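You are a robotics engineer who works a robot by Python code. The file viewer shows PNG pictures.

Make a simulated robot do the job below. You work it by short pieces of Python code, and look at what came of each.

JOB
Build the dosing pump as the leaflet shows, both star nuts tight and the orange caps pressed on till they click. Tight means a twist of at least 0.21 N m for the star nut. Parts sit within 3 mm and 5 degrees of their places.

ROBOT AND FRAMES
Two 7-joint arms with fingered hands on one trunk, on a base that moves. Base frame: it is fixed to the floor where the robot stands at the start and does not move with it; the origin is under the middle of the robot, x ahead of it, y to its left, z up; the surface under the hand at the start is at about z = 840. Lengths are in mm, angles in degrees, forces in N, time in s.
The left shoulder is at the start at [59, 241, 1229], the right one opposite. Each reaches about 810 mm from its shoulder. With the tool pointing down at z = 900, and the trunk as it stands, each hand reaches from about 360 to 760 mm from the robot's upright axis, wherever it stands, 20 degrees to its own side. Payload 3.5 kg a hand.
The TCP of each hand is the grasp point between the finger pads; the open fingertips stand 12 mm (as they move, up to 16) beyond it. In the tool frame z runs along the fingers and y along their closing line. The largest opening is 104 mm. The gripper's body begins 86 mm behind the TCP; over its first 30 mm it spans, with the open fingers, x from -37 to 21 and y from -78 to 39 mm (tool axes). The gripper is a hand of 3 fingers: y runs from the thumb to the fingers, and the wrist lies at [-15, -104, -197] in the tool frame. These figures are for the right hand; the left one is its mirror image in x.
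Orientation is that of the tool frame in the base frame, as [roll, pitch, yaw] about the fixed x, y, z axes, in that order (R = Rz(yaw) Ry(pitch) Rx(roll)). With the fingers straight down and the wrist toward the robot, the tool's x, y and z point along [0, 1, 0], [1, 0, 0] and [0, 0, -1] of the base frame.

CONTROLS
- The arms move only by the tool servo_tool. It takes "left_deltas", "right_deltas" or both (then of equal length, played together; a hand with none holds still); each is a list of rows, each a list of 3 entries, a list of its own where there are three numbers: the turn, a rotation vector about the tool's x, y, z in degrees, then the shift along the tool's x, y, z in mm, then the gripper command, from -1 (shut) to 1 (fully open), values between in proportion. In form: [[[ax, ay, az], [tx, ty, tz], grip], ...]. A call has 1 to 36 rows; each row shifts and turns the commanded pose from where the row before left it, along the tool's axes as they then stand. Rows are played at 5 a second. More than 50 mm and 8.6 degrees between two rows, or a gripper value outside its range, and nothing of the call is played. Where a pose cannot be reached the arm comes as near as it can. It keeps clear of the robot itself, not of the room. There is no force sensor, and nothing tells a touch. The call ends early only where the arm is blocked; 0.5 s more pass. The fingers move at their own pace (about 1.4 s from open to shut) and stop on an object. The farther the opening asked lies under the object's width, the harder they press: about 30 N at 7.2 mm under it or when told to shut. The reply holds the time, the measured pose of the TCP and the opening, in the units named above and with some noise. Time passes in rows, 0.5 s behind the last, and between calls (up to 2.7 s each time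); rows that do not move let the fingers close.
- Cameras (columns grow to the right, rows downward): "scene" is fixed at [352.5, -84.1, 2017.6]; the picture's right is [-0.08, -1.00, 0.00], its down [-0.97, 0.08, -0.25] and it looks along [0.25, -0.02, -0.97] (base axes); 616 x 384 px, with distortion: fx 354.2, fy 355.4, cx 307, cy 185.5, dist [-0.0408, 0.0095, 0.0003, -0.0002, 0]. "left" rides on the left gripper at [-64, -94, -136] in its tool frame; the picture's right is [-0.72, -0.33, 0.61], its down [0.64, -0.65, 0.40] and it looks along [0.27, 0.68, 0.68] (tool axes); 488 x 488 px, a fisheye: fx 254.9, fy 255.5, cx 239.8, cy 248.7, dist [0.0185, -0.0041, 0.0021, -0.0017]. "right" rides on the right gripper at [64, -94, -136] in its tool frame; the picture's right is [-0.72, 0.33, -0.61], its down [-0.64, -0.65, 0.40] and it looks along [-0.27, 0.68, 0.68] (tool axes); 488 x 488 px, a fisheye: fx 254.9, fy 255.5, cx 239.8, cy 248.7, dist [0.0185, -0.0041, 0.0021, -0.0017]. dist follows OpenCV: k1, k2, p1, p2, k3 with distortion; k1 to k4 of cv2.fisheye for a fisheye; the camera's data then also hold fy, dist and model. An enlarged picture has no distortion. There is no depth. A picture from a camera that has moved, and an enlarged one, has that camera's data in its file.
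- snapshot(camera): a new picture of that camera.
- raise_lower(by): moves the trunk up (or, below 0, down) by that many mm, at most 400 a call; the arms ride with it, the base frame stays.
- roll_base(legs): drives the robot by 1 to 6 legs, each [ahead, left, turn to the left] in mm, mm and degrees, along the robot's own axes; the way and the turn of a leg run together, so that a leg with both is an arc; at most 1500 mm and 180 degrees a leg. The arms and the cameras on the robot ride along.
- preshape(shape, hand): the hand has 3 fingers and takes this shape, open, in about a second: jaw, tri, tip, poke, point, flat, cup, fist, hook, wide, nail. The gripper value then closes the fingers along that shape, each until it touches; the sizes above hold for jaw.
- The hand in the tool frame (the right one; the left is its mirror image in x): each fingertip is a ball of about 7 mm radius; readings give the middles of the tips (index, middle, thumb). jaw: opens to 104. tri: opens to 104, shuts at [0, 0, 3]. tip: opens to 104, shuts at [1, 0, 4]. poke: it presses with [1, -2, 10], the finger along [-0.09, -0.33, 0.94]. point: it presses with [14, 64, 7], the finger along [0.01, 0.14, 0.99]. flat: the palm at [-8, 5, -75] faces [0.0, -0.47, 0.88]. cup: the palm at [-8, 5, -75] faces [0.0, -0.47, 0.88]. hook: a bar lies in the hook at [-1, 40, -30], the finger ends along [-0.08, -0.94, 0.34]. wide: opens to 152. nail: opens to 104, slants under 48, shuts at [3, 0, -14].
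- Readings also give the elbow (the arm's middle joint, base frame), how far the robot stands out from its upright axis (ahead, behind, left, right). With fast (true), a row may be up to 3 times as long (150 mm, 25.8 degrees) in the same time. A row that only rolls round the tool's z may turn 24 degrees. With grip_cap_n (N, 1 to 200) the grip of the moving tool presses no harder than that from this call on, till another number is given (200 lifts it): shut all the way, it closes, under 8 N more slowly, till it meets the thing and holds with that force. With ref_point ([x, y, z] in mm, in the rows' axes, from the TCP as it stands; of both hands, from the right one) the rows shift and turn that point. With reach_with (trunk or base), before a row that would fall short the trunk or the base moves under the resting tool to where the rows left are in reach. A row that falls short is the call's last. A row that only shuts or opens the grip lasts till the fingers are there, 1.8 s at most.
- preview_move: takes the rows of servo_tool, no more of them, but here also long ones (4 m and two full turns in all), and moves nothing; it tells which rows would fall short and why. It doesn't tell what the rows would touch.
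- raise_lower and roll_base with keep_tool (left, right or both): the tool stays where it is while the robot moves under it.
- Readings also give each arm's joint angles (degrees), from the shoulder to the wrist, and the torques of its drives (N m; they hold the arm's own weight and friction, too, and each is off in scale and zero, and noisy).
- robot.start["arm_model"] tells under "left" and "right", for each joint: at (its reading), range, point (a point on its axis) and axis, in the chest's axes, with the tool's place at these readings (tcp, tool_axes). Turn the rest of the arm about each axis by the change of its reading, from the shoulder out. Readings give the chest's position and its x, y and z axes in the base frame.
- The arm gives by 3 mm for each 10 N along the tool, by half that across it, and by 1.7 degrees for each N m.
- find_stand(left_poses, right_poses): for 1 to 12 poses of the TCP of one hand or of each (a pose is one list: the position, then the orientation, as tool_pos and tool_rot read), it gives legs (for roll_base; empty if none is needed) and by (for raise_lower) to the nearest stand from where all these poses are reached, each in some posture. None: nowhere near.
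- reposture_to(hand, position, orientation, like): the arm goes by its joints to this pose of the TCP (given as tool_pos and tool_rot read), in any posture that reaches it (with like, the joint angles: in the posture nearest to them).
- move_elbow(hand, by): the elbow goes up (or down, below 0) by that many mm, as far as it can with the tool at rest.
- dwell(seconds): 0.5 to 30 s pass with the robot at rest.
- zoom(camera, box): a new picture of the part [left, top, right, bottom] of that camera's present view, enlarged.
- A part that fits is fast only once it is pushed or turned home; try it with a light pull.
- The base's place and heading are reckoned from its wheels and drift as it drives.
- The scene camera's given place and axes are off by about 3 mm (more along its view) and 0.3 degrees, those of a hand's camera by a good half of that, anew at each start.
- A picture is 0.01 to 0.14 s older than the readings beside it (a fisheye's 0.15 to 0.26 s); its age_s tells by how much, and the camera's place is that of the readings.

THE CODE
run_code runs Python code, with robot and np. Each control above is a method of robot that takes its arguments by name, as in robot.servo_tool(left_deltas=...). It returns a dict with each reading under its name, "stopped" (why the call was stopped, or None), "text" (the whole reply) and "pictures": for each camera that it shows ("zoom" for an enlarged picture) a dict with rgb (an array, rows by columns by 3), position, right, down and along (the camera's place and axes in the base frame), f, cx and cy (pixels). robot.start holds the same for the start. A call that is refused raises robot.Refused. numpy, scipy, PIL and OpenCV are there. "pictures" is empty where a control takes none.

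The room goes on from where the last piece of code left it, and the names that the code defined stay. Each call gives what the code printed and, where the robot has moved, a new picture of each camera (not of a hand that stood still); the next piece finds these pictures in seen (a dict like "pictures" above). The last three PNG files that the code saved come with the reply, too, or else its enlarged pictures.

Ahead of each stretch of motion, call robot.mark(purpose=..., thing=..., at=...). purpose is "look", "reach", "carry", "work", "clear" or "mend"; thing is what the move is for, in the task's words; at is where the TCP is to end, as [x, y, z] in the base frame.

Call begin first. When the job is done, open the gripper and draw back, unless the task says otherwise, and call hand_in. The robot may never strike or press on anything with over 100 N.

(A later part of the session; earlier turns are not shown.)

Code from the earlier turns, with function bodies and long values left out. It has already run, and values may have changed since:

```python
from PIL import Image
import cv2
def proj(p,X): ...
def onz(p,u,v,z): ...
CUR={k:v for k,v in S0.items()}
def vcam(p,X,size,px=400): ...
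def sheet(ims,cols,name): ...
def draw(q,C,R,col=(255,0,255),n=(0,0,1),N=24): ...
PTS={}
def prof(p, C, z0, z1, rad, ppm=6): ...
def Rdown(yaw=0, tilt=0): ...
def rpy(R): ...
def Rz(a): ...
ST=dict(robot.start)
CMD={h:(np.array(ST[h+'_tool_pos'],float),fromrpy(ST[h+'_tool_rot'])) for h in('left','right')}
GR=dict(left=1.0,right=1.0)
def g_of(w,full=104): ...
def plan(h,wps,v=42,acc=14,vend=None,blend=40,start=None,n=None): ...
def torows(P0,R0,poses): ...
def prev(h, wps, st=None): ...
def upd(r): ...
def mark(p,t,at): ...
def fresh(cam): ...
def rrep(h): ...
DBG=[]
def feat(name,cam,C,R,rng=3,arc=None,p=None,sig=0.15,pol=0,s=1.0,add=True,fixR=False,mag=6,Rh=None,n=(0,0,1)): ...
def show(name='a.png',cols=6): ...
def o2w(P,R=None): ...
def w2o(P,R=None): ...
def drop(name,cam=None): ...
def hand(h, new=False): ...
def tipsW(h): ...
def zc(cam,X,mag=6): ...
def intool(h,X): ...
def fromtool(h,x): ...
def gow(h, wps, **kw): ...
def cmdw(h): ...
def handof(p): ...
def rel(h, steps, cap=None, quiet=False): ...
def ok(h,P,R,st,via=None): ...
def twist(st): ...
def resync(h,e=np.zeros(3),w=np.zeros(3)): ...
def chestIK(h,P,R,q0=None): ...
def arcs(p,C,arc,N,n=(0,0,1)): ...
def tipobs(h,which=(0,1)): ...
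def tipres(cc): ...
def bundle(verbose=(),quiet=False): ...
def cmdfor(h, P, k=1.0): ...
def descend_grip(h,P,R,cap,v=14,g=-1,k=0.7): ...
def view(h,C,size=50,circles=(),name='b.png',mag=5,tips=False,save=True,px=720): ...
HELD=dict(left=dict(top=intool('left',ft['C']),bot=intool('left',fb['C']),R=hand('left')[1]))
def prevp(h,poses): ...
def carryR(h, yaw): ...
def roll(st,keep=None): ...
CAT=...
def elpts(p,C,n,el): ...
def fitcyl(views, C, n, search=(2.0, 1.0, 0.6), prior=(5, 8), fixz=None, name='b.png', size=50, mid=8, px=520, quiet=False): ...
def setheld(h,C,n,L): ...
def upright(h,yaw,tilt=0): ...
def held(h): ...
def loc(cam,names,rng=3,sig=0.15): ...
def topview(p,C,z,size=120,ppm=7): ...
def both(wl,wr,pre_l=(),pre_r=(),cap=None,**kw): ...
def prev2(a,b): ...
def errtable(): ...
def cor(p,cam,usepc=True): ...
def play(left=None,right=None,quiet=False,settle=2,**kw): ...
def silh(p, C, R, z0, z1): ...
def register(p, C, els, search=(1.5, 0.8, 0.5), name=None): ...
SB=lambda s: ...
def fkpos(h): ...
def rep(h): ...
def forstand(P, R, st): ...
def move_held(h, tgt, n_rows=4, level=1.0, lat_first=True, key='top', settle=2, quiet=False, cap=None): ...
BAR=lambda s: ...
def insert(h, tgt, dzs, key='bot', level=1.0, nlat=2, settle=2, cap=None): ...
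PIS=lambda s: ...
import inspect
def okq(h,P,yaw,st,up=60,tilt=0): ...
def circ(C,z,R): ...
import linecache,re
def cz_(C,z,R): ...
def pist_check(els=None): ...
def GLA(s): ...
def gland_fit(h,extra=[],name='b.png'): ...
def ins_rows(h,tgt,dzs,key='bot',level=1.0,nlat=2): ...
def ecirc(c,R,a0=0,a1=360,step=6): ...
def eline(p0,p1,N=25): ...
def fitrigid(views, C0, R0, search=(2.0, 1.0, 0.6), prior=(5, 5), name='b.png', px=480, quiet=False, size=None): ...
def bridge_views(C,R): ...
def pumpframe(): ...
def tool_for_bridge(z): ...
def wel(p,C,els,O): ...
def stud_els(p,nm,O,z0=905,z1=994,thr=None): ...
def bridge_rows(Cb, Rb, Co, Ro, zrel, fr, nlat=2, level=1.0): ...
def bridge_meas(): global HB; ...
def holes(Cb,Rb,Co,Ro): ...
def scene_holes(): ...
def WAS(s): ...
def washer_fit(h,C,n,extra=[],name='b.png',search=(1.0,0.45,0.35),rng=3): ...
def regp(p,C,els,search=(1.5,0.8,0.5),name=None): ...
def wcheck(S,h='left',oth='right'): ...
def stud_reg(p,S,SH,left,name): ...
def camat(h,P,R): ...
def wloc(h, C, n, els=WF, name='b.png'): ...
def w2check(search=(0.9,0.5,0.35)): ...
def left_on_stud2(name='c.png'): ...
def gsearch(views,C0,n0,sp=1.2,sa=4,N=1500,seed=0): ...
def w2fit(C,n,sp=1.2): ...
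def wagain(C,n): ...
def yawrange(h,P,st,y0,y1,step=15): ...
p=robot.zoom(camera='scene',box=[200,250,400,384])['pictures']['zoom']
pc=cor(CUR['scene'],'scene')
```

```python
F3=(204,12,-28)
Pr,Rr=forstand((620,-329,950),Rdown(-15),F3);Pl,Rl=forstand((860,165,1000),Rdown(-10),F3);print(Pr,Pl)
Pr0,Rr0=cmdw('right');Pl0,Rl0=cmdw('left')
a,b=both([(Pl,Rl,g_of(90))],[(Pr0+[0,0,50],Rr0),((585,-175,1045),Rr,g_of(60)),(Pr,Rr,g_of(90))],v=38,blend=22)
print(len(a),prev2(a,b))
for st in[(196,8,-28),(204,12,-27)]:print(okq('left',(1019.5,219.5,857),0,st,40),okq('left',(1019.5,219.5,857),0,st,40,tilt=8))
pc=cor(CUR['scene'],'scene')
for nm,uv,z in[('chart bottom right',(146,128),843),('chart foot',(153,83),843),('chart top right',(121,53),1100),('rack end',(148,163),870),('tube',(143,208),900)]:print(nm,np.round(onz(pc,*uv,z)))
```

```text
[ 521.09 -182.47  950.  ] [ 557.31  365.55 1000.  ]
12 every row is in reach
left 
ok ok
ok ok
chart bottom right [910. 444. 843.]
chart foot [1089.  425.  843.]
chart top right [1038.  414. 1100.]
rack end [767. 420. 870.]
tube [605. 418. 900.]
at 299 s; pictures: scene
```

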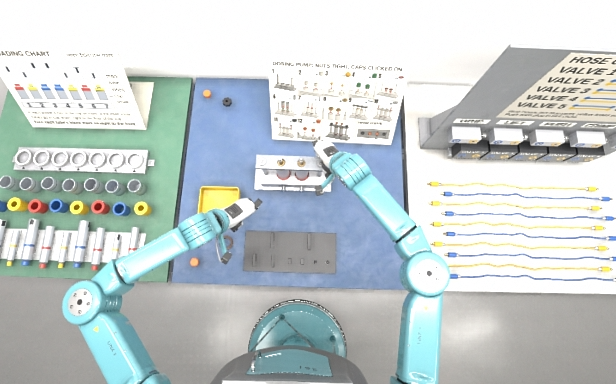

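```python
mark('reach','star nuts',(620,-329,950))
play(left=a,right=b,settle=0)
roll(F3)
for h in('right','left'):
    upd(robot.preshape(shape='jaw',hand=h));GR[h]=1.0
rep('left');rep('right')
DBG.clear();fresh('left');fresh('right')
loc('right',['nutB'],rng=10);loc('left',['nutA','capA'] if 'capA' in PTS else ['nutA'],rng=10);show()
```

```text
left t 301.9 pos [ 561.4  368.  1000.8] err [1.22 4.12 0.29] fkerr [0.73 2.55 0.07] rot [0.05 0.13 0.2 ] w 93.3 
  tips [[-0.7, 51.7, 4.1], [9.4, -4.6, -47.4], [-0.4, -53.1, 2.7]] q [79.8, 78.5, -76.6, 107.0, 57.2, -64.1, 53.3] 
  tq [8.94, 3.92, 7.18, -1.46, -0.18, 0.35, -0.03] stopped None
right t 301.9 pos [ 523.2 -184.5  951.2] err [ 1.44 -0.54  1.  ] fkerr [ 0.95 -0.55  1.1 ] rot [-0.09 -0.3   0.2 ] w 88.8 
  tips [[0.1, 52.2, 3.7], [-9.3, -3.5, -46.5], [0.7, -53.4, 2.9]] q [97.4, 35.8, -106.5, 108.0, -131.4, 59.6, -105.5] 
  tq [13.05, -1.42, 6.38, 0.32, -0.57, -0.15, 0.18] stopped None
leg [179.   91.6 -22.1] -> [207.3  19.5 -28.3] None 304.0
left t 305.9 pos [ 865.1  165.9 1000.9] err [ 3.49  3.05 -0.11] fkerr [ 2.96  4.89 -2.08] rot [0.11 0.2  0.2 ] w 94.8 
  tips [[-5.9, 54.4, 4.4], [11.3, 51.4, 5.5], [-0.1, -58.8, 1.5]] q [79.8, 78.5, -76.6, 107.0, 57.1, -64.1, 53.2] 
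  tq [9.06, 3.77, 6.89, -1.01, -0.27, 0.31, 0.03] stopped None
right t 305.9 pos [ 620.4 -329.3  950.5] err [ 1.63 -1.25  0.8 ] fkerr [0.86 0.95 0.52] rot [-0.17 -0.15  0.2 ] w 96.1 
  tips [[5.6, 58.7, 3.9], [-11.9, 59.2, 3.9], [0.3, -60.4, 1.2]] q [97.5, 35.7, -106.5, 108.0, -131.3, 59.7, -105.5] 
  tq [13.04, -0.83, 6.07, 0.11, -0.64, -0.27, 0.12] stopped None
nutB      right [ 620.54 -330.07  861.49] R 4.25 rms 0.03 n 72/72
nutA      left  [983.23 146.43 861.05] R 4.23 rms 0.04 n 72/72
at 306 s; pictures: scene, right, left, a.png
```

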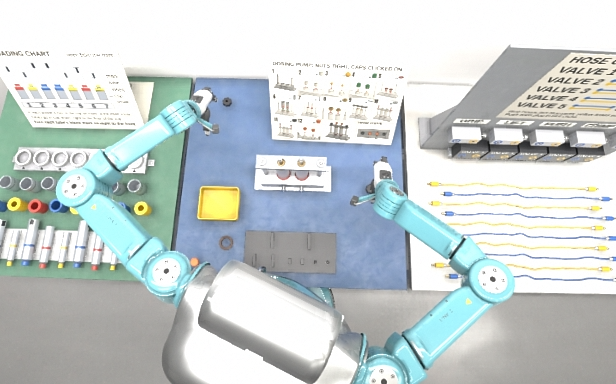

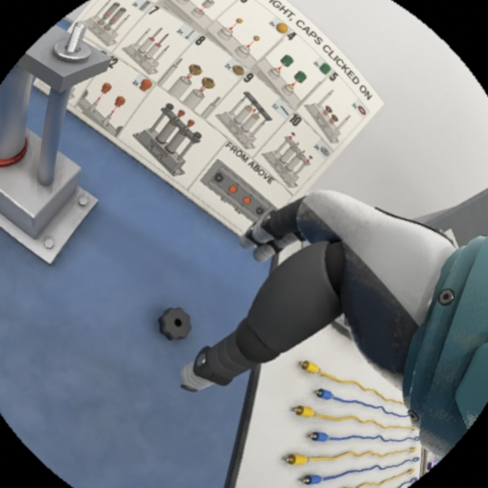

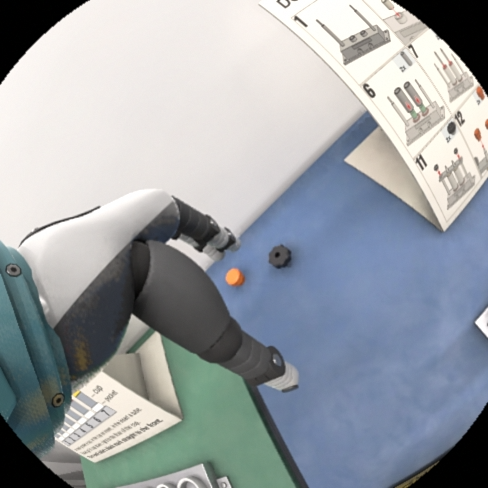

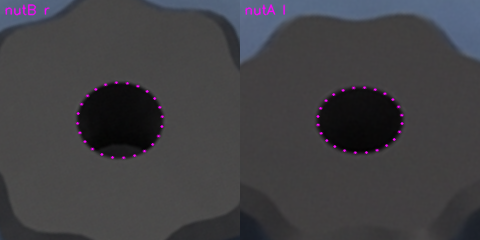

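```python
DBG.clear()
loc('right',['stud2top'],rng=3)
PTS['capA']=np.array([1019.5,219.5,860.]);fresh('scene')
f=feat('capA','left',PTS['capA'],11.8,4,add=False);f2=feat('capA','scene',PTS['capA'],11.8,4,add=False)
bundle(['nutA','nutB','stud2top'],True);show()
ims=[]
for h,nm in(('left','nutA'),('right','nutB')):
    p=zc(h,PTS[nm],6);ims.append(topview(p,PTS[nm],PTS[nm][2],size=50,ppm=12))
    ims.append(cv2.resize(prof(p,PTS[nm],830,880,25,ppm=12),(600,600)))
sheet(ims,2,'b.png')
```

```text
stud2top not in view
capA      left  [1023.67  219.04  860.  ] R 11.13 rms 0.12 n 50/63
capA      scene [1019.06  219.31  860.  ] R 12.33 rms 0.19 n 39/66
epoch [-2.08  2.57 -0.03 -0.    0.    0.29]
nutA [982.25 147.5  861.07] [0.81 0.65 0.84] [0.02 0.1  0.01 0.06 0.01 0.  ]
nutB [ 620.14 -329.1   861.5 ] [0.65 0.55 0.71] [0.05 0.02 0.09 0.09 0.04 0.  ]
stud2top [ 673.23 -158.36 1030.63] [0.67 0.57 0.75] [0.13 0.08 0.06 0.14 0.14 0.1 ]
last pose corr [ 0.21  0.   -0.03 -0.    0.   -0.  ]
at 310 s; pictures: a.png, b.png
```

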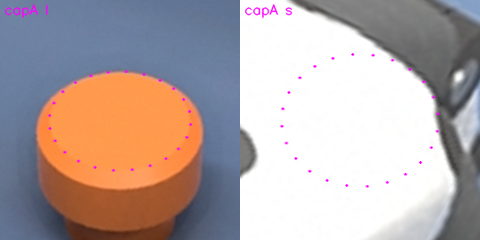

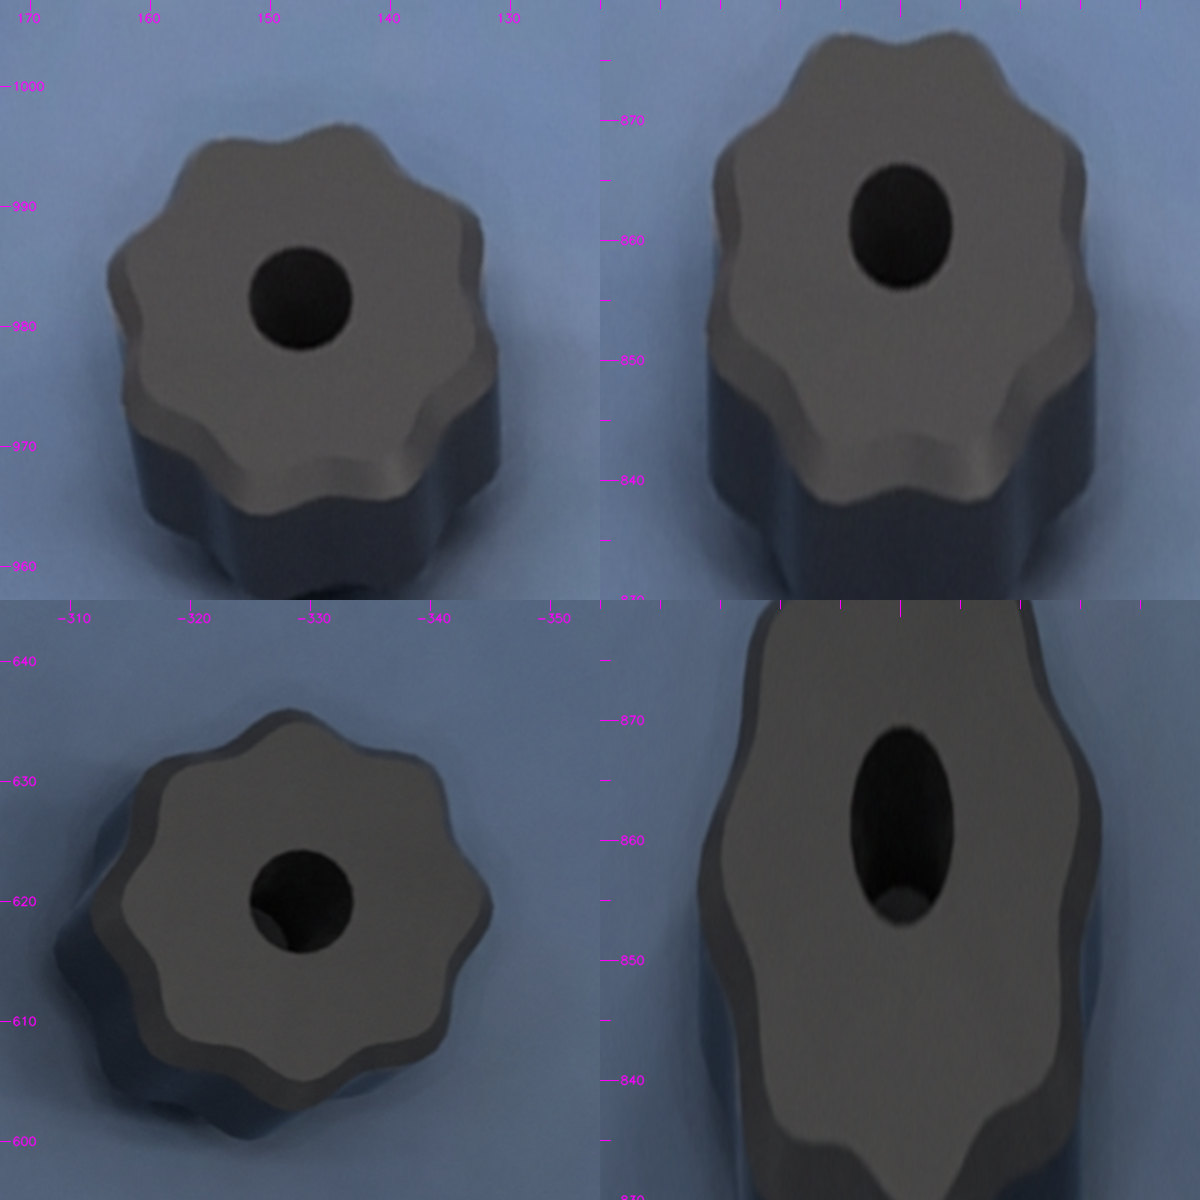

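```python
Rl=Rdown(-16);Rr=Rdown(1)
Pl=PTS['nutA']+[0,0,24]-Rl@np.array([1.8,-1.2,0]);Pr=PTS['nutB']+[0,0,24]-Rr@np.array([-1.8,-1.2,0])
Plc=Pl-[1,2.5,-1];Prc=cmdfor('right',Pr,0.9)
a,b=both([(Plc+[-25,4,50],Rl,g_of(56)),(Plc,Rl,g_of(50))],[(Prc+[0,0,25],Rr,g_of(56)),(Prc,Rr,g_of(50))],v=32,blend=25)
print(len(a),prev2(a,b),okq('left',Pl-[0,0,27],-16,None,20))
mark('reach','star nuts',Pl)
play(left=a,right=b,settle=3)
DBG.clear();fresh('left');fresh('right')
loc('right',['nutB'],rng=4);loc('left',['nutA'],rng=4);bundle(['nutA','nutB'],True);show()
print(intool('left',PTS['nutA']),intool('right',PTS['nutB']))
```

```text
8 every row is in reach
left  ok
left t 315.3 pos [986.4 142.7 885.3] err [ 1.46  4.27 -0.81] fkerr [ 1.67  5.74 -2.71] rot [0.25 0.14 0.19] w 49.6 
  tips [[-6.2, 31.8, 4.2], [11.2, 32.7, 3.1], [-0.3, -32.9, 3.6]] q [72.1, 52.5, -76.4, 57.2, 66.3, -42.6, 23.9] 
  tq [12.74, 5.31, 5.56, -0.37, -0.03, 0.44, 0.07] stopped None
right t 315.3 pos [ 621.2 -331.2  885.2] err [ 0.61 -2.14  0.73] fkerr [0.38 0.52 0.47] rot [-0.4  -0.1  -0.11] w 49.6 
  tips [[6.2, 31.9, 4.0], [-10.7, 32.0, 3.6], [0.1, -32.4, 2.7]] q [91.1, 36.1, -110.5, 100.4, -132.7, 42.2, -122.1] 
  tq [13.08, -0.46, 5.94, 0.37, -0.45, -0.37, 0.13] stopped None
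nutB      right [ 619.24 -329.06  861.5 ] R 4.26 rms 0.02 n 72/72
nutA      left  [980.89 148.37 861.07] R 4.31 rms 0.02 n 72/72
epoch [-1.4   2.57 -0.05 -0.    0.    0.23]
nutA [982.25 147.51 861.08] [0.8  0.65 0.84] [0.11 0.01 0.05 0.01 0.02 0.01]
nutB [ 620.16 -329.1   861.48] [0.65 0.55 0.71] [0.02 0.09 0.09 0.04 0.01 0.01]
last pose corr [-0.03 -0.6   0.15  0.01 -0.   -0.  ]
[ 0.37 -3.13 24.06] [-0.68 -0.93 24.39]
at 315 s; pictures: scene, right, left, a.png
```

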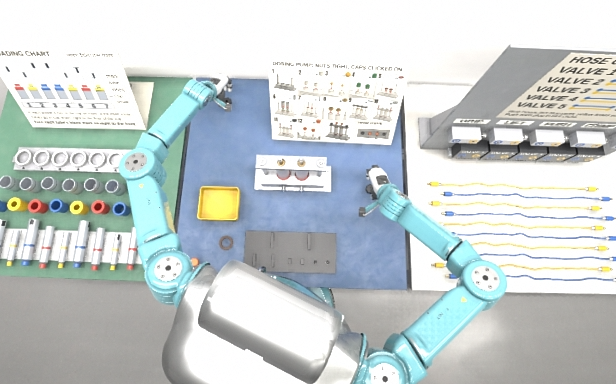

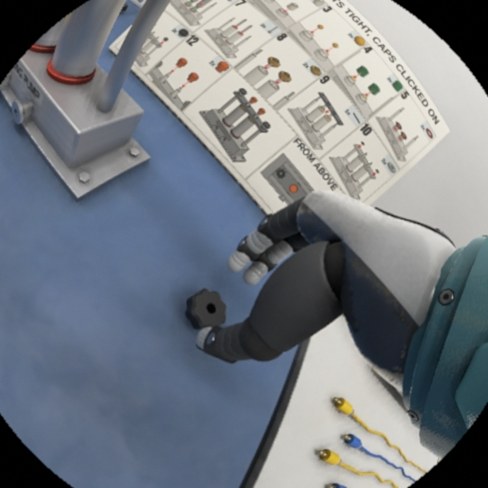

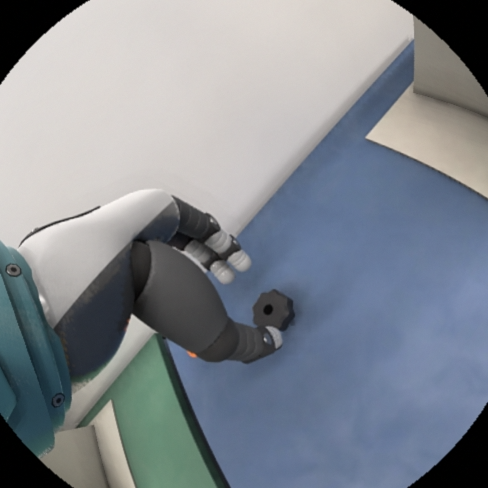

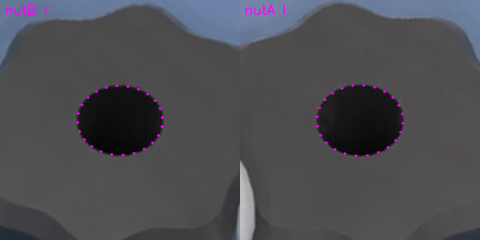

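```python
Pl0,Rl0=cmdw('left');dl=hand('left')[1]@(np.array([0.0,-3.7,23.0])-[1.8,-1.0,-2.8])
Pr0,Rr0=cmdw('right');dr=hand('right')[1]@(intool('right',PTS['nutB'])-[-1.8,-1.0,-2.8]);print(dl,dr)
a=plan('left',gow('left',[(Pl0+dl*[1,1,0.45],Rl0),(Pl0+dl,Rl0)]),v=14,acc=8,vend=3,n=5);a=a+[a[-1],(a[-1][0],a[-1][1],-1)]
b=plan('right',gow('right',[(Pr0+dr*[1,1,0.45],Rr0),(Pr0+dr,Rr0)]),v=14,acc=8,vend=3,n=5);b=b+[b[-1],(b[-1][0],b[-1][1],-1)]
mark('reach','star nuts',Pl0+dl)
play(left=a,right=b,grip_cap_n=15,settle=2)
CAT.pop('nutA');CAT.pop('nutB');NA=PTS['nutA'].copy();NB=PTS['nutB'].copy()
fresh('left');fresh('right');DBG.clear()
fa=feat('nA','left',NA,4.26,3,add=False);fb=feat('nB','right',NB,4.26,3,add=False)
print(intool('left',fa['C']),intool('right',fb['C']))
sheet([view('left',NA-[0,0,5],70,save=False,px=600),view('right',NB-[0,0,5],70,save=False,px=600)],2,'a.png')
```

```text
[ -3.11  -0.93 -25.8 ] [  0.12   0.98 -27.19]
left t 318.6 pos [985.  142.2 857.4] err [ 3.17  4.69 -2.91] fkerr [ 2.9   5.66 -2.7 ] rot [0.34 0.11 0.19] w 23.4 
  tips [[-5.8, 14.8, 4.4], [11.1, 18.9, 4.3], [-0.7, -21.4, 3.3]] q [70.8, 50.8, -79.1, 54.3, 67.2, -38.6, 24.2] 
  tq [13.33, 4.81, 5.48, -0.93, 0.06, 0.48, 0.01] stopped None
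right t 318.6 pos [ 621.9 -329.3  858.7] err [ 1.19 -1.21  1.42] fkerr [1.09 0.59 0.48] rot [-0.4  -0.1   0.39] w 25.6 
  tips [[5.7, 17.9, 3.8], [-11.9, 20.1, 3.8], [0.9, -20.3, 3.4]] q [87.5, 34.8, -110.8, 97.3, -136.0, 39.9, -121.4] 
  tq [13.2, -0.57, 6.06, 0.6, -0.46, -0.38, 0.15] stopped None
nA        left  [982.68 150.98 861.08] R 4.25 rms 0.04 n 72/72
nB        right [ 622.55 -330.29  861.48] R 4.24 rms 0.07 n 72/72
[ 4.67 -1.49 -3.6 ] [-3.88  0.77 -2.61]
at 319 s; pictures: scene, right, left, a.png
```

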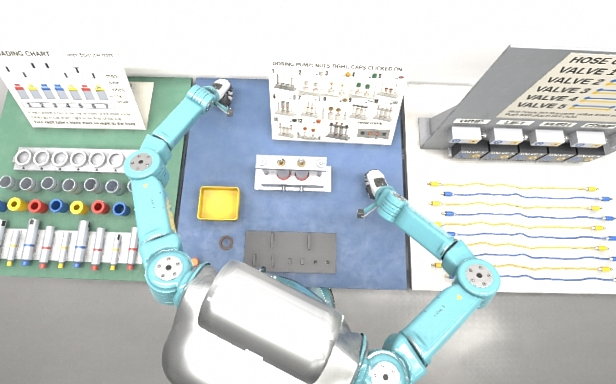

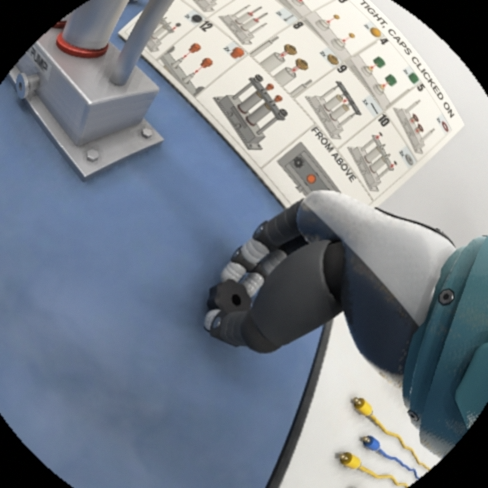

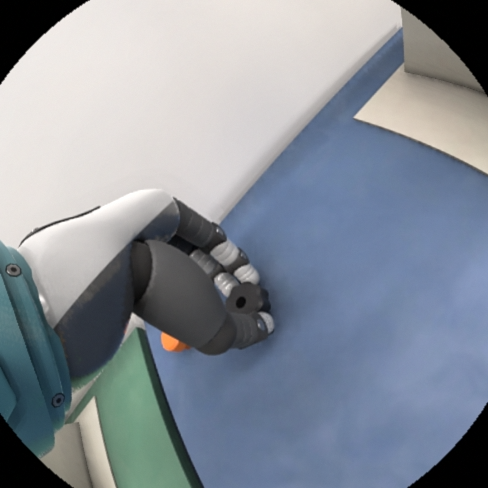

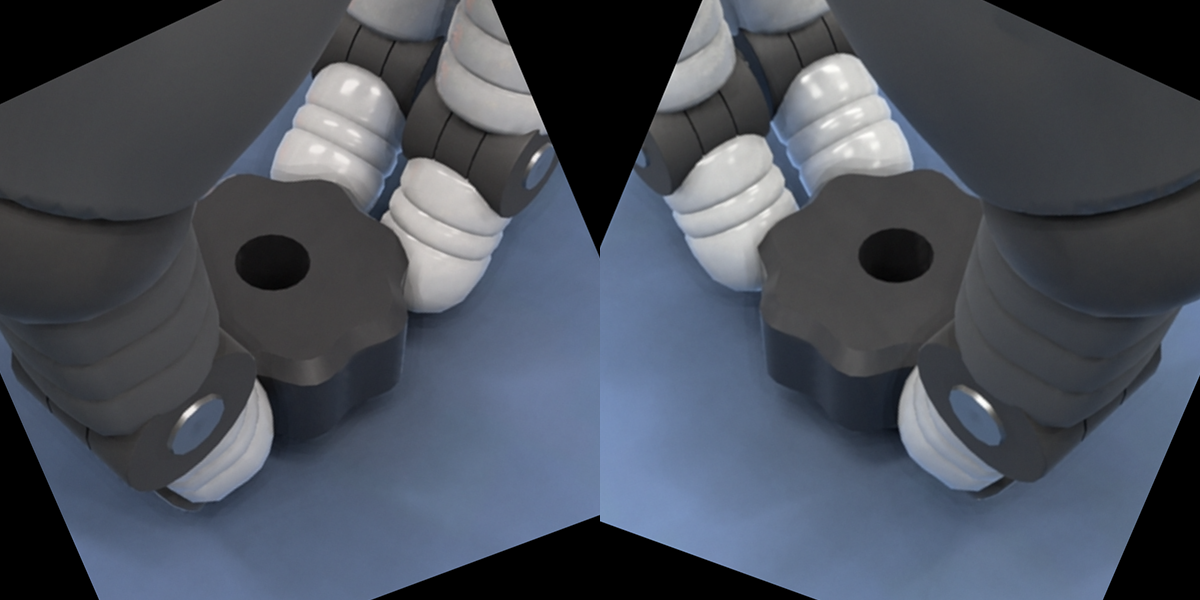

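```python
S1=PTS['stud1top'].copy()
HELD['left']=dict(top=np.array([4.5,-1.5,-3.6]),bot=np.array([4.5,-1.5,17.4]),n=np.array([0,0,-1.]),L=21.)
HELD['right']=dict(top=np.array([-3.9,0.5,-2.6]),bot=np.array([-3.9,0.5,18.4]),n=np.array([0,0,-1.]),L=21.)
Pl0,Rl0=cmdw('left');Pr0,Rr0=cmdw('right')
def nutpose(h,S,zb,yaw):
    R=upright(h,yaw);return np.array([S[0],S[1],zb])-R@HELD[h]['bot'],R
def try_range(y0):
    Pt,Rt=nutpose('left',S1,1042,y0)
    a,b=both([(Pl0+[0,0,50],Rl0),((830,90,1040),Rdown(y0*0.45)),(Pt+[35,22,12],Rdown(y0*0.85)),(Pt,Rt)],[(Pr0+[0,0,45],Rr0),((560,-310,1000),Rdown(8))],v=36,acc=10,blend=35)
    ys=np.arange(y0,-261,-20);a2=[w2o(*nutpose('left',S1,1020,y))+(-1,) for y in ys]
    aa=a[::3]+[a[-1]]+a2;bb=b[::3]+[b[-1]]*(1+len(a2))
    t=robot.preview_move(left_deltas=torows(*CMD['left'],aa),right_deltas=torows(*CMD['right'],bb))['text']
    m=re.search(r'row (\d+): ([^(]*)',t);k=int(m.group(1))-1-(len(aa)-len(a2)) if m else None
    print(y0,len(a),t[:60].split('\n')[0],'| first bad',None if m is None else (ys[k] if k>=0 else 'carry %d'%k),m and m.group(2)[:50]);return a,b
for y0 in(60,90,110):try_range(y0)
```

```text
60 17 every row is in reach | first bad None None
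90 22 every row is in reach | first bad None None
110 25 left hand would fall short: row 9, 10, 11, 12 (row 9: joint  | first bad carry -2 joint 3, 7 at its end
at 319 s; pictures: scene
```

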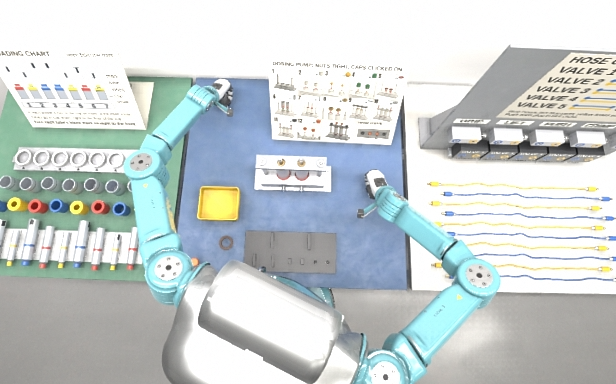

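```python
a,b=try_range(80)
mark('carry','first star nut',o2w(a[-1][0]))
play(left=a,right=b,settle=3);print(ST['left_elbow'])
DBG.clear();fresh('left');fresh('right')
loc('left',['stud1top','tip1','tip2'],rng=4);loc('right',['stud2top','stud1top','tip1','tip2'],rng=4);show()
```

```text
80 20 every row is in reach | first bad None None
left t 323.5 pos [ 700.7   15.2 1059.1] err [ 2.25  1.   -0.37] fkerr [ 3.26  3.43 -1.06] rot [0.11 0.09 0.23] w 22.1 
  tips [[-5.8, 14.8, 4.4], [11.4, 18.3, 3.3], [-0.7, -21.4, 3.3]] q [124.9, 26.6, -121.8, 101.9, 107.8, -105.5, 172.3] 
  tq [13.52, 0.03, 5.33, -2.93, -0.01, -0.74, 0.06] stopped None
right t 323.5 pos [ 561.3 -313.3 1000.5] err [ 0.96 -0.88  0.46] fkerr [ 1.63 -0.46  0.72] rot [-0.39 -0.15  0.13] w 25.3 
  tips [[6.2, 18.4, 4.4], [-11.9, 20.1, 3.8], [0.9, -20.3, 3.4]] q [107.9, 47.6, -109.3, 120.8, -116.7, 49.1, -131.3] 
  tq [11.59, -1.4, 6.27, -0.35, -0.51, -0.46, 0.15] stopped None
[654.6, 177.0, 1347.8]
stud1top  left  [ 692.46   15.19 1030.81] R 2.72 rms 0.17 n 31/42
tip1      left  [ 687.15  -40.95 1042.3 ] R 2.72 rms 0.02 n 72/72
tip2      left  [ 681.18 -101.99 1042.21] R 2.71 rms 0.02 n 72/72
stud2top  right [ 668.69 -158.14 1030.62] R 2.69 rms 0.17 n 40/53
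stud1top not in view
tip1 not in view
tip2      right [ 676.75 -103.6  1042.21] R 2.82 rms 0.17 n 40/67
   dropped
at 324 s; pictures: scene, right, left, a.png
```

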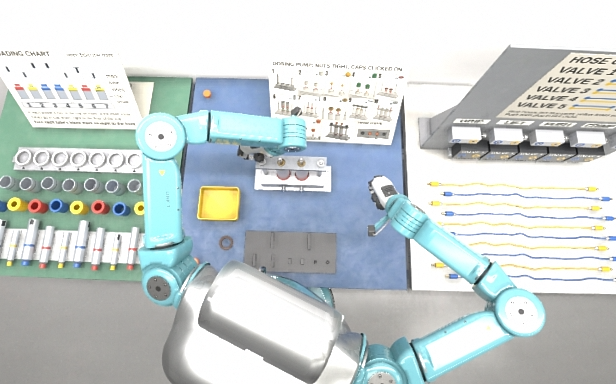

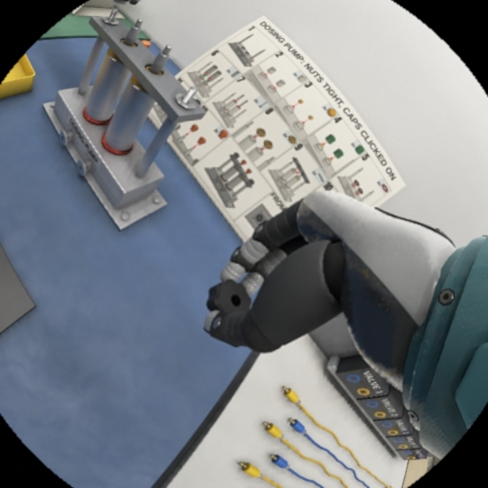

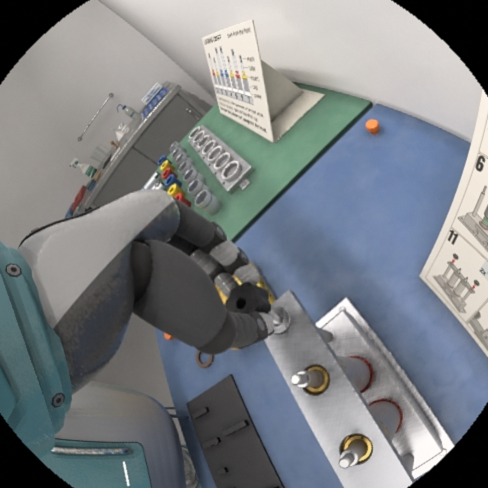

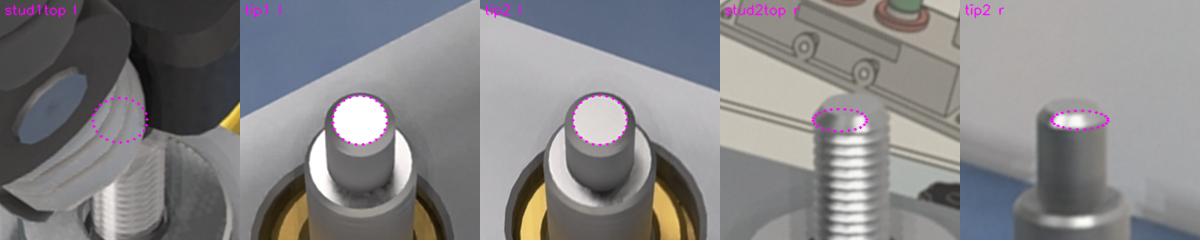

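```python
drop('stud1top','left');drop('stud2top','right');bundle(['tip1','tip2'],True)
C,n=held('left');print(C,n)
ims=[]
for c in('left','right'):
    q=vcam(zc(c,S1+[0,0,12],6),S1+[0,0,12],80,720);draw(q,S1,3.0,N=24);draw(q,C,4.26,N=24);draw(q,C-21*n,9,N=36);ims.append(q['rgb'])
sheet(ims,2,'a.png')
```

```text
epoch [-1.51  2.75 -0.01 -0.01  0.    0.23]
tip1 [ 686.68  -40.   1042.06] [0.63 0.57 0.7 ] [0.03 0.04 0.06 0.07 0.02 0.04]
tip2 [ 680.89 -101.12 1042.17] [0.63 0.55 0.71] [0.05 0.06 0.09 0.02 0.03 0.04]
last pose corr [-0.41 -0.14  0.38  0.   -0.01 -0.  ]
[ 694.33   18.45 1062.66] [-0.   -0.01  1.  ]
at 324 s; pictures: a.png
```

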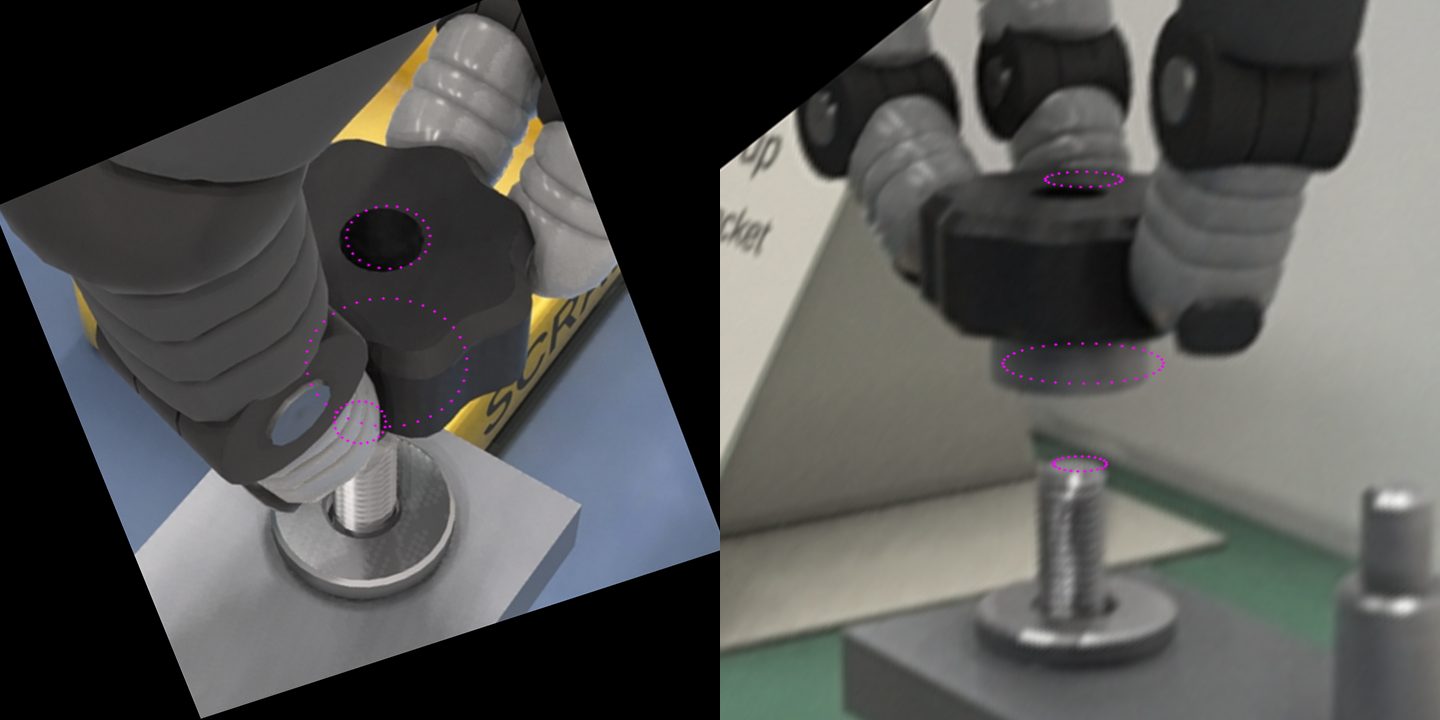

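```python
def estar(h,r0,amp,a0,a1,step=3):
    th=np.radians(np.arange(a0,a1,step));f=lambda t:np.c_[(r0+amp*np.cos(8*t))*np.cos(t),(r0+amp*np.cos(8*t))*np.sin(t),0*t-h]
    X=f(th);T=f(th+1e-4)-X;return X,T/np.linalg.norm(T,axis=1)[:,None]
def reg_stud(cam,S,els_s,els_w,name=None,search=(2,1,0.5)):
    p=zc(cam,S+[0,0,8],6);els=wel(p,S,els_s,S)+(wel(p,WASH[tuple(np.round(S[:2],-2))],els_w,S) if els_w else [])
    Co,_=fitrigid([(p,els,0.01)],S,np.eye(3),search=search,prior=(2,0.001),name=name,quiet=True)
    v=S-p['position'];v/=np.linalg.norm(v);d=Co-S;d-=v*(d@v);q=dict(p);q['position']=p['position']-d;print('  reg',cam,d);return q
# washer 1 as it lies, from the left camera
pl=zc('left',S1-[0,0,14],6);f=feat('w','left',S1-[0,0,16.4],10.9,2,p=pl,add=False,arc=None);print(f['C']-S1)
WASH={tuple(np.round(S1[:2],-2)):f['C'].copy()}
pr2=reg_stud('right',S1,[('s',2,13,3.9,1),('s',2,13,3.9,-1),('c',0,3.0,(120,240))],[('c',3.3,11.5,(-80,80))],name='c.png')
pl=zc('left',C-n*5,6);f=feat('h','left',C,4.26,2,p=pl,add=False)
tv=topview(pl,f['C'],f['C'][2],size=50,ppm=12);Image.fromarray(tv).save('a.png')
```

```text
w         left  [ 692.71   15.93 1014.41] R 10.90 rms 0.15 n 47/55
[  0.6   -0.54 -16.4 ]
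  reg right [-0.87  0.59 -0.38]
h         left  [ 693.91   17.79 1062.66] R 4.28 rms 0.03 n 72/72
at 324 s; pictures: c.png, a.png
```

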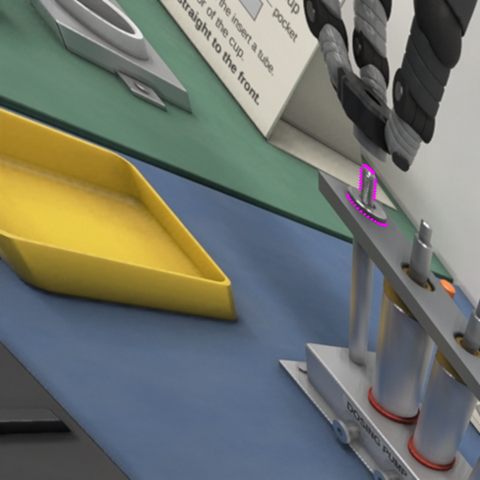

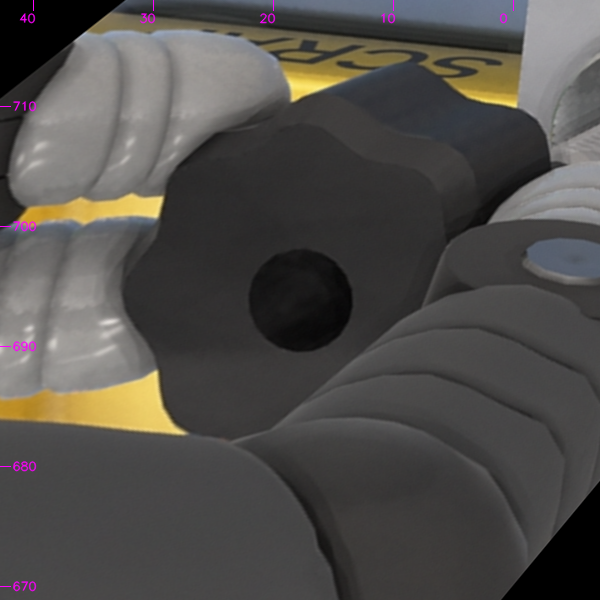

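```python
def nut_views(h,C,R,po,pother):
    vs=[]
    def az(p):d=R.T@(p['position']-C);return np.degrees(np.arctan2(d[1],d[0]))
    s=1 if h=='left' else -1;a0=az(po);m=lambda x,y:(a0+x,a0+y) if s>0 else (a0-y,a0-x)
    vs.append((po,[ecirc((0,0,0),4.26),estar(0,14.1,0.9,*m(115,215)),estar(0,14.1,0.9,*m(5,70)),estar(1.8,15.75,0.95,*m(8,75)),estar(10,15.75,0.95,*m(15,70))],0.01))
    if pother is not None:
        p,(x,y),(x2,y2)=pother;a1=az(p)
        sides=[]
        for sd in(1,-1):
            X,T=elpts(p,C,R[:,2],('s',17,20.5,9.0,sd));sides.append(((X-C)@R,T@R))
        vs.append((p,[estar(1.8,15.75,0.95,a1+x,a1+y),ecirc((0,0,-21),9.0,a1+x2,a1+y2),ecirc((0,0,0),4.26,step=12)]+sides,0.01))
    return vs
C0=f['C'].copy();R0=Rz(-1.5)
Cn,Rn=fitrigid(nut_views('left',C0,R0,pl,(pr2,(-70,15),(-80,80))),C0,R0,search=(1.2,0.7,0.4),prior=(2,4),px=700)
print('bot-S',Cn-21*Rn[:,2]-S1,'tilt',np.degrees(Rn[:2,2]),'in tool',intool('left',Cn))
def show_views(vs,C,R,Cc,size,name='b.png',px=700):
    ims=[]
    for p,els,_ in vs:
        q=vcam(p,Cc,size,px);im=q['rgb']=np.ascontiguousarray(np.clip(255*(q['rgb']/255.)**0.7,0,255).astype(np.uint8))
        for X0,T0 in els:
            for u,v in proj(q,C+X0[::2]@R.T):cv2.circle(im,(int(u*16),int(v*16)),16,(255,0,255),-1,cv2.LINE_AA,4)
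        ims.append(im)
    sheet(ims,len(ims),name)
show_views(nut_views('left',Cn,Rn,pl,(pr2,(-70,15),(-80,80))),Cn,Rn,Cn-[0,0,18],66)
```

```text
C [ 693.58   18.47 1061.72] rot [ 0.85 -1.37 -2.11] sd [0.03 0.05 0.04 0.23 0.19 0.41] inl 232/252
bot-S [1.98 2.3  9.93] tilt [-1.38 -0.82] in tool [ 5.24 -1.61 -2.66]
at 324 s; pictures: b.png
```

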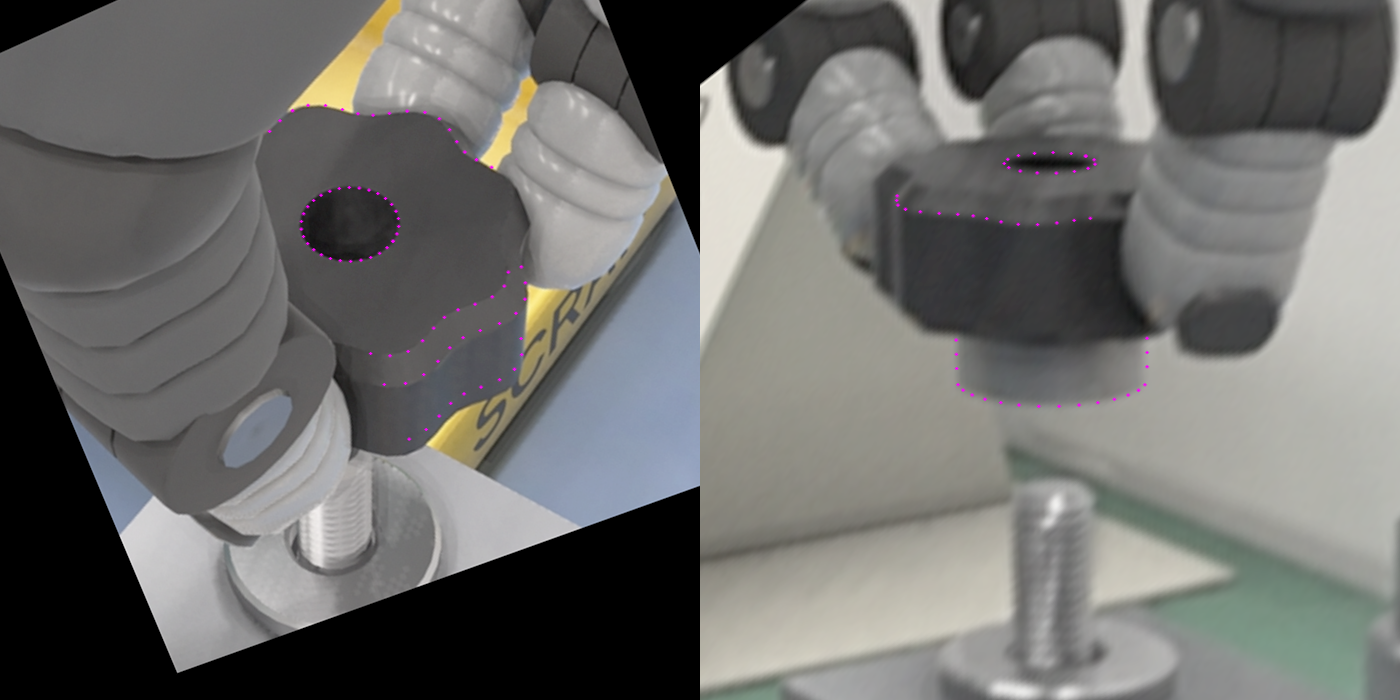

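```python
src_=inspect.getsource(nut_views).replace('estar(10,','estar(11.3,');exec(src_)
Cn,Rn=fitrigid(nut_views('left',Cn,Rn,pl,(pr2,(-70,15),(-80,80))),Cn,Rn,search=(0.7,0.4),prior=(2,4),name=None)
print('bot-S',Cn-21*Rn[:,2]-S1,'tilt',np.degrees(Rn[:2,2]),'in tool',intool('left',Cn))
NR={}
def setnut(h,Cn,Rn):setheld(h,Cn,Rn[:,2],21.);NR[h]=hand(h)[1].T@Rn
setnut('left',Cn,Rn)
insert('left',S1+[0,0,2.5],[0.3,0.7,1.0],level=0.8,nlat=2,settle=2)
def nutA_check(els_s=[('s',2,13,3.9,1),('s',2,13,3.9,-1)],arc=((-70,15),(-80,80)),lm=['tip1','tip2']):
    DBG.clear();fresh('left');fresh('right');loc('left',lm,rng=3);bundle([],True)
    pr2=reg_stud('right',S1,els_s,[('c',3.3,11.5,(-80,80))])
    C,n=held('left');R=hand('left')[1]@NR['left'];pl=zc('left',C-n*5,6)
    Cn,Rn=fitrigid(nut_views('left',C,R,pl,(pr2,)+arc),C,R,search=(1.2,0.7,0.4),prior=(2,4),name=None)
    print('bot-S',Cn-21*Rn[:,2]-S1,'tilt',np.degrees(Rn[:2,2]),'in tool',intool('left',Cn))
    show_views(nut_views('left',Cn,Rn,pl,(pr2,)+arc),Cn,Rn,Cn-[0,0,18],66);setnut('left',Cn,Rn);return Cn,Rn
Cn,Rn=nutA_check()
```

```text
C [ 693.61   18.43 1061.76] rot [ 1.05 -1.56 -1.37] sd [0.03 0.06 0.04 0.24 0.19 0.41] inl 229/250
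bot-S [2.07 2.34 9.96] tilt [-1.57 -1.03] in tool [ 5.2  -1.64 -2.7 ]
left t 324.6 pos [ 699.6   15.6 1051.5] err [ 2.84  3.47 -0.39] fkerr [2.8  3.94 1.34] rot [0.13 0.09 0.24] w 22.1 
  tips [[-5.8, 14.8, 4.4], [11.4, 18.3, 3.3], [-0.7, -21.4, 3.3]] q [126.9, 25.5, -125.2, 101.9, 110.1, -102.0, 170.8] 
  tq [12.41, 0.12, 4.99, -3.65, -0.08, -0.61, 0.0] stopped None
tip1      left  [ 686.64  -39.22 1042.06] R 2.74 rms 0.02 n 72/72
tip2 not in view
epoch [-1.52  2.61 -0.03 -0.    0.    0.24]
last pose corr [ 0.27  0.33 -0.24 -0.    0.   -0.  ]
  reg right [-0.66  0.38 -0.47]
C [ 692.01   17.84 1054.51] rot [ 0.13 -0.1  -1.65] sd [0.03 0.06 0.04 0.24 0.19 0.41] inl 206/246
bot-S [-0.06  1.41  2.7 ] tilt [-0.11 -0.12] in tool [ 5.45 -1.45 -2.5 ]
at 325 s; pictures: scene, left, b.png
```

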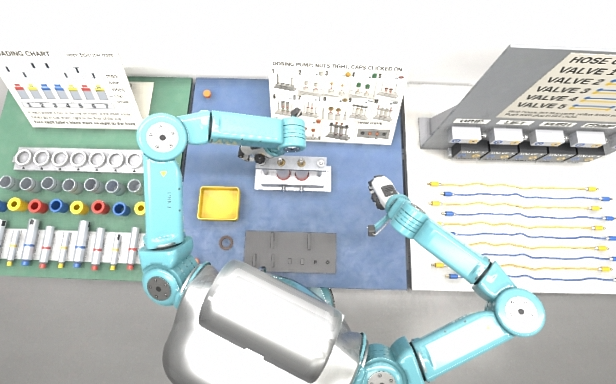

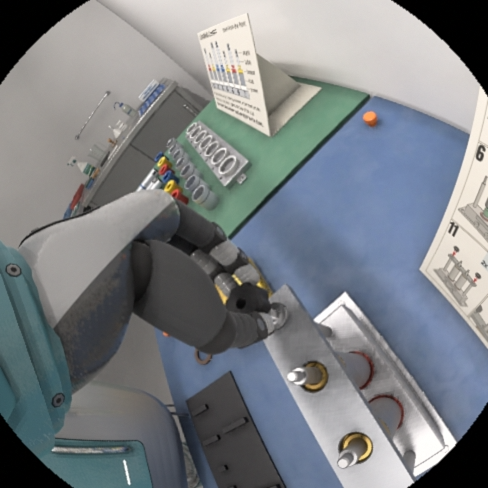

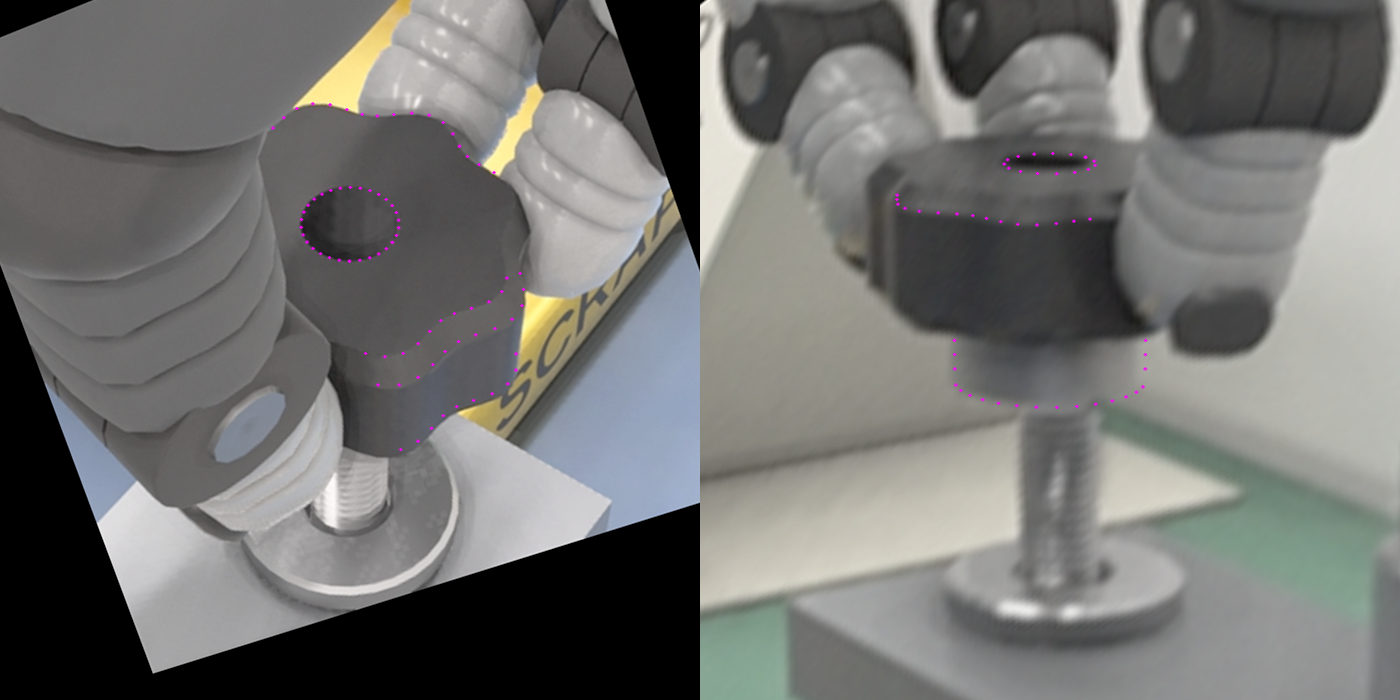

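```python
def tqavg(h,N=6):
    T=[];Q=[]
    for i in range(N):
        r=robot.snapshot(camera='scene')
        if h+'_joint torques' not in r:return None
        T.append(r[h+'_joint torques']);Q.append(r[h+'_joint angles'])
    return np.mean(T,0),np.std(T,0),np.mean(Q,0)
print(tqavg('left'))
rel('left',[(0,-1.3,-0.6),(0,-1.5,-2.2),(0,-1.5,-4.0),(0,-1.5,-5.7)])
Cn,Rn=nutA_check(els_s=[('s',7,13,3.9,1),('s',7,13,3.9,-1)])
```

```text
None
left t 326.0 pos [ 700.9   14.3 1044.5] err [ 4.14  3.67 -1.69] fkerr [3.76 4.81 0.22] rot [0.13 0.09 0.24] w 22.0 
  tips [[-5.8, 14.8, 4.4], [11.4, 18.3, 3.3], [-0.7, -21.4, 3.3]] q [126.0, 25.3, -125.4, 101.6, 109.6, -101.5, 171.0] 
  tq [12.7, 0.03, 5.24, -3.53, 0.02, -0.78, -0.03] stopped None
tip1      left  [ 687.9   -40.69 1042.1 ] R 2.73 rms 0.02 n 72/72
tip2 not in view
epoch [-1.65  2.69  0.04 -0.01 -0.    0.24]
last pose corr [-0.9   0.15  0.09 -0.   -0.01  0.  ]
  reg right [-0.4   1.05  1.87]
C [ 692.73   17.33 1047.87] rot [ 0.03  0.24 -1.  ] sd [0.03 0.06 0.05 0.24 0.2  0.41] inl 195/249
bot-S [ 0.53  0.87 -3.94] tilt [ 0.24 -0.02] in tool [ 5.27 -1.51 -2.56]
at 326 s; pictures: scene, left, b.png
```

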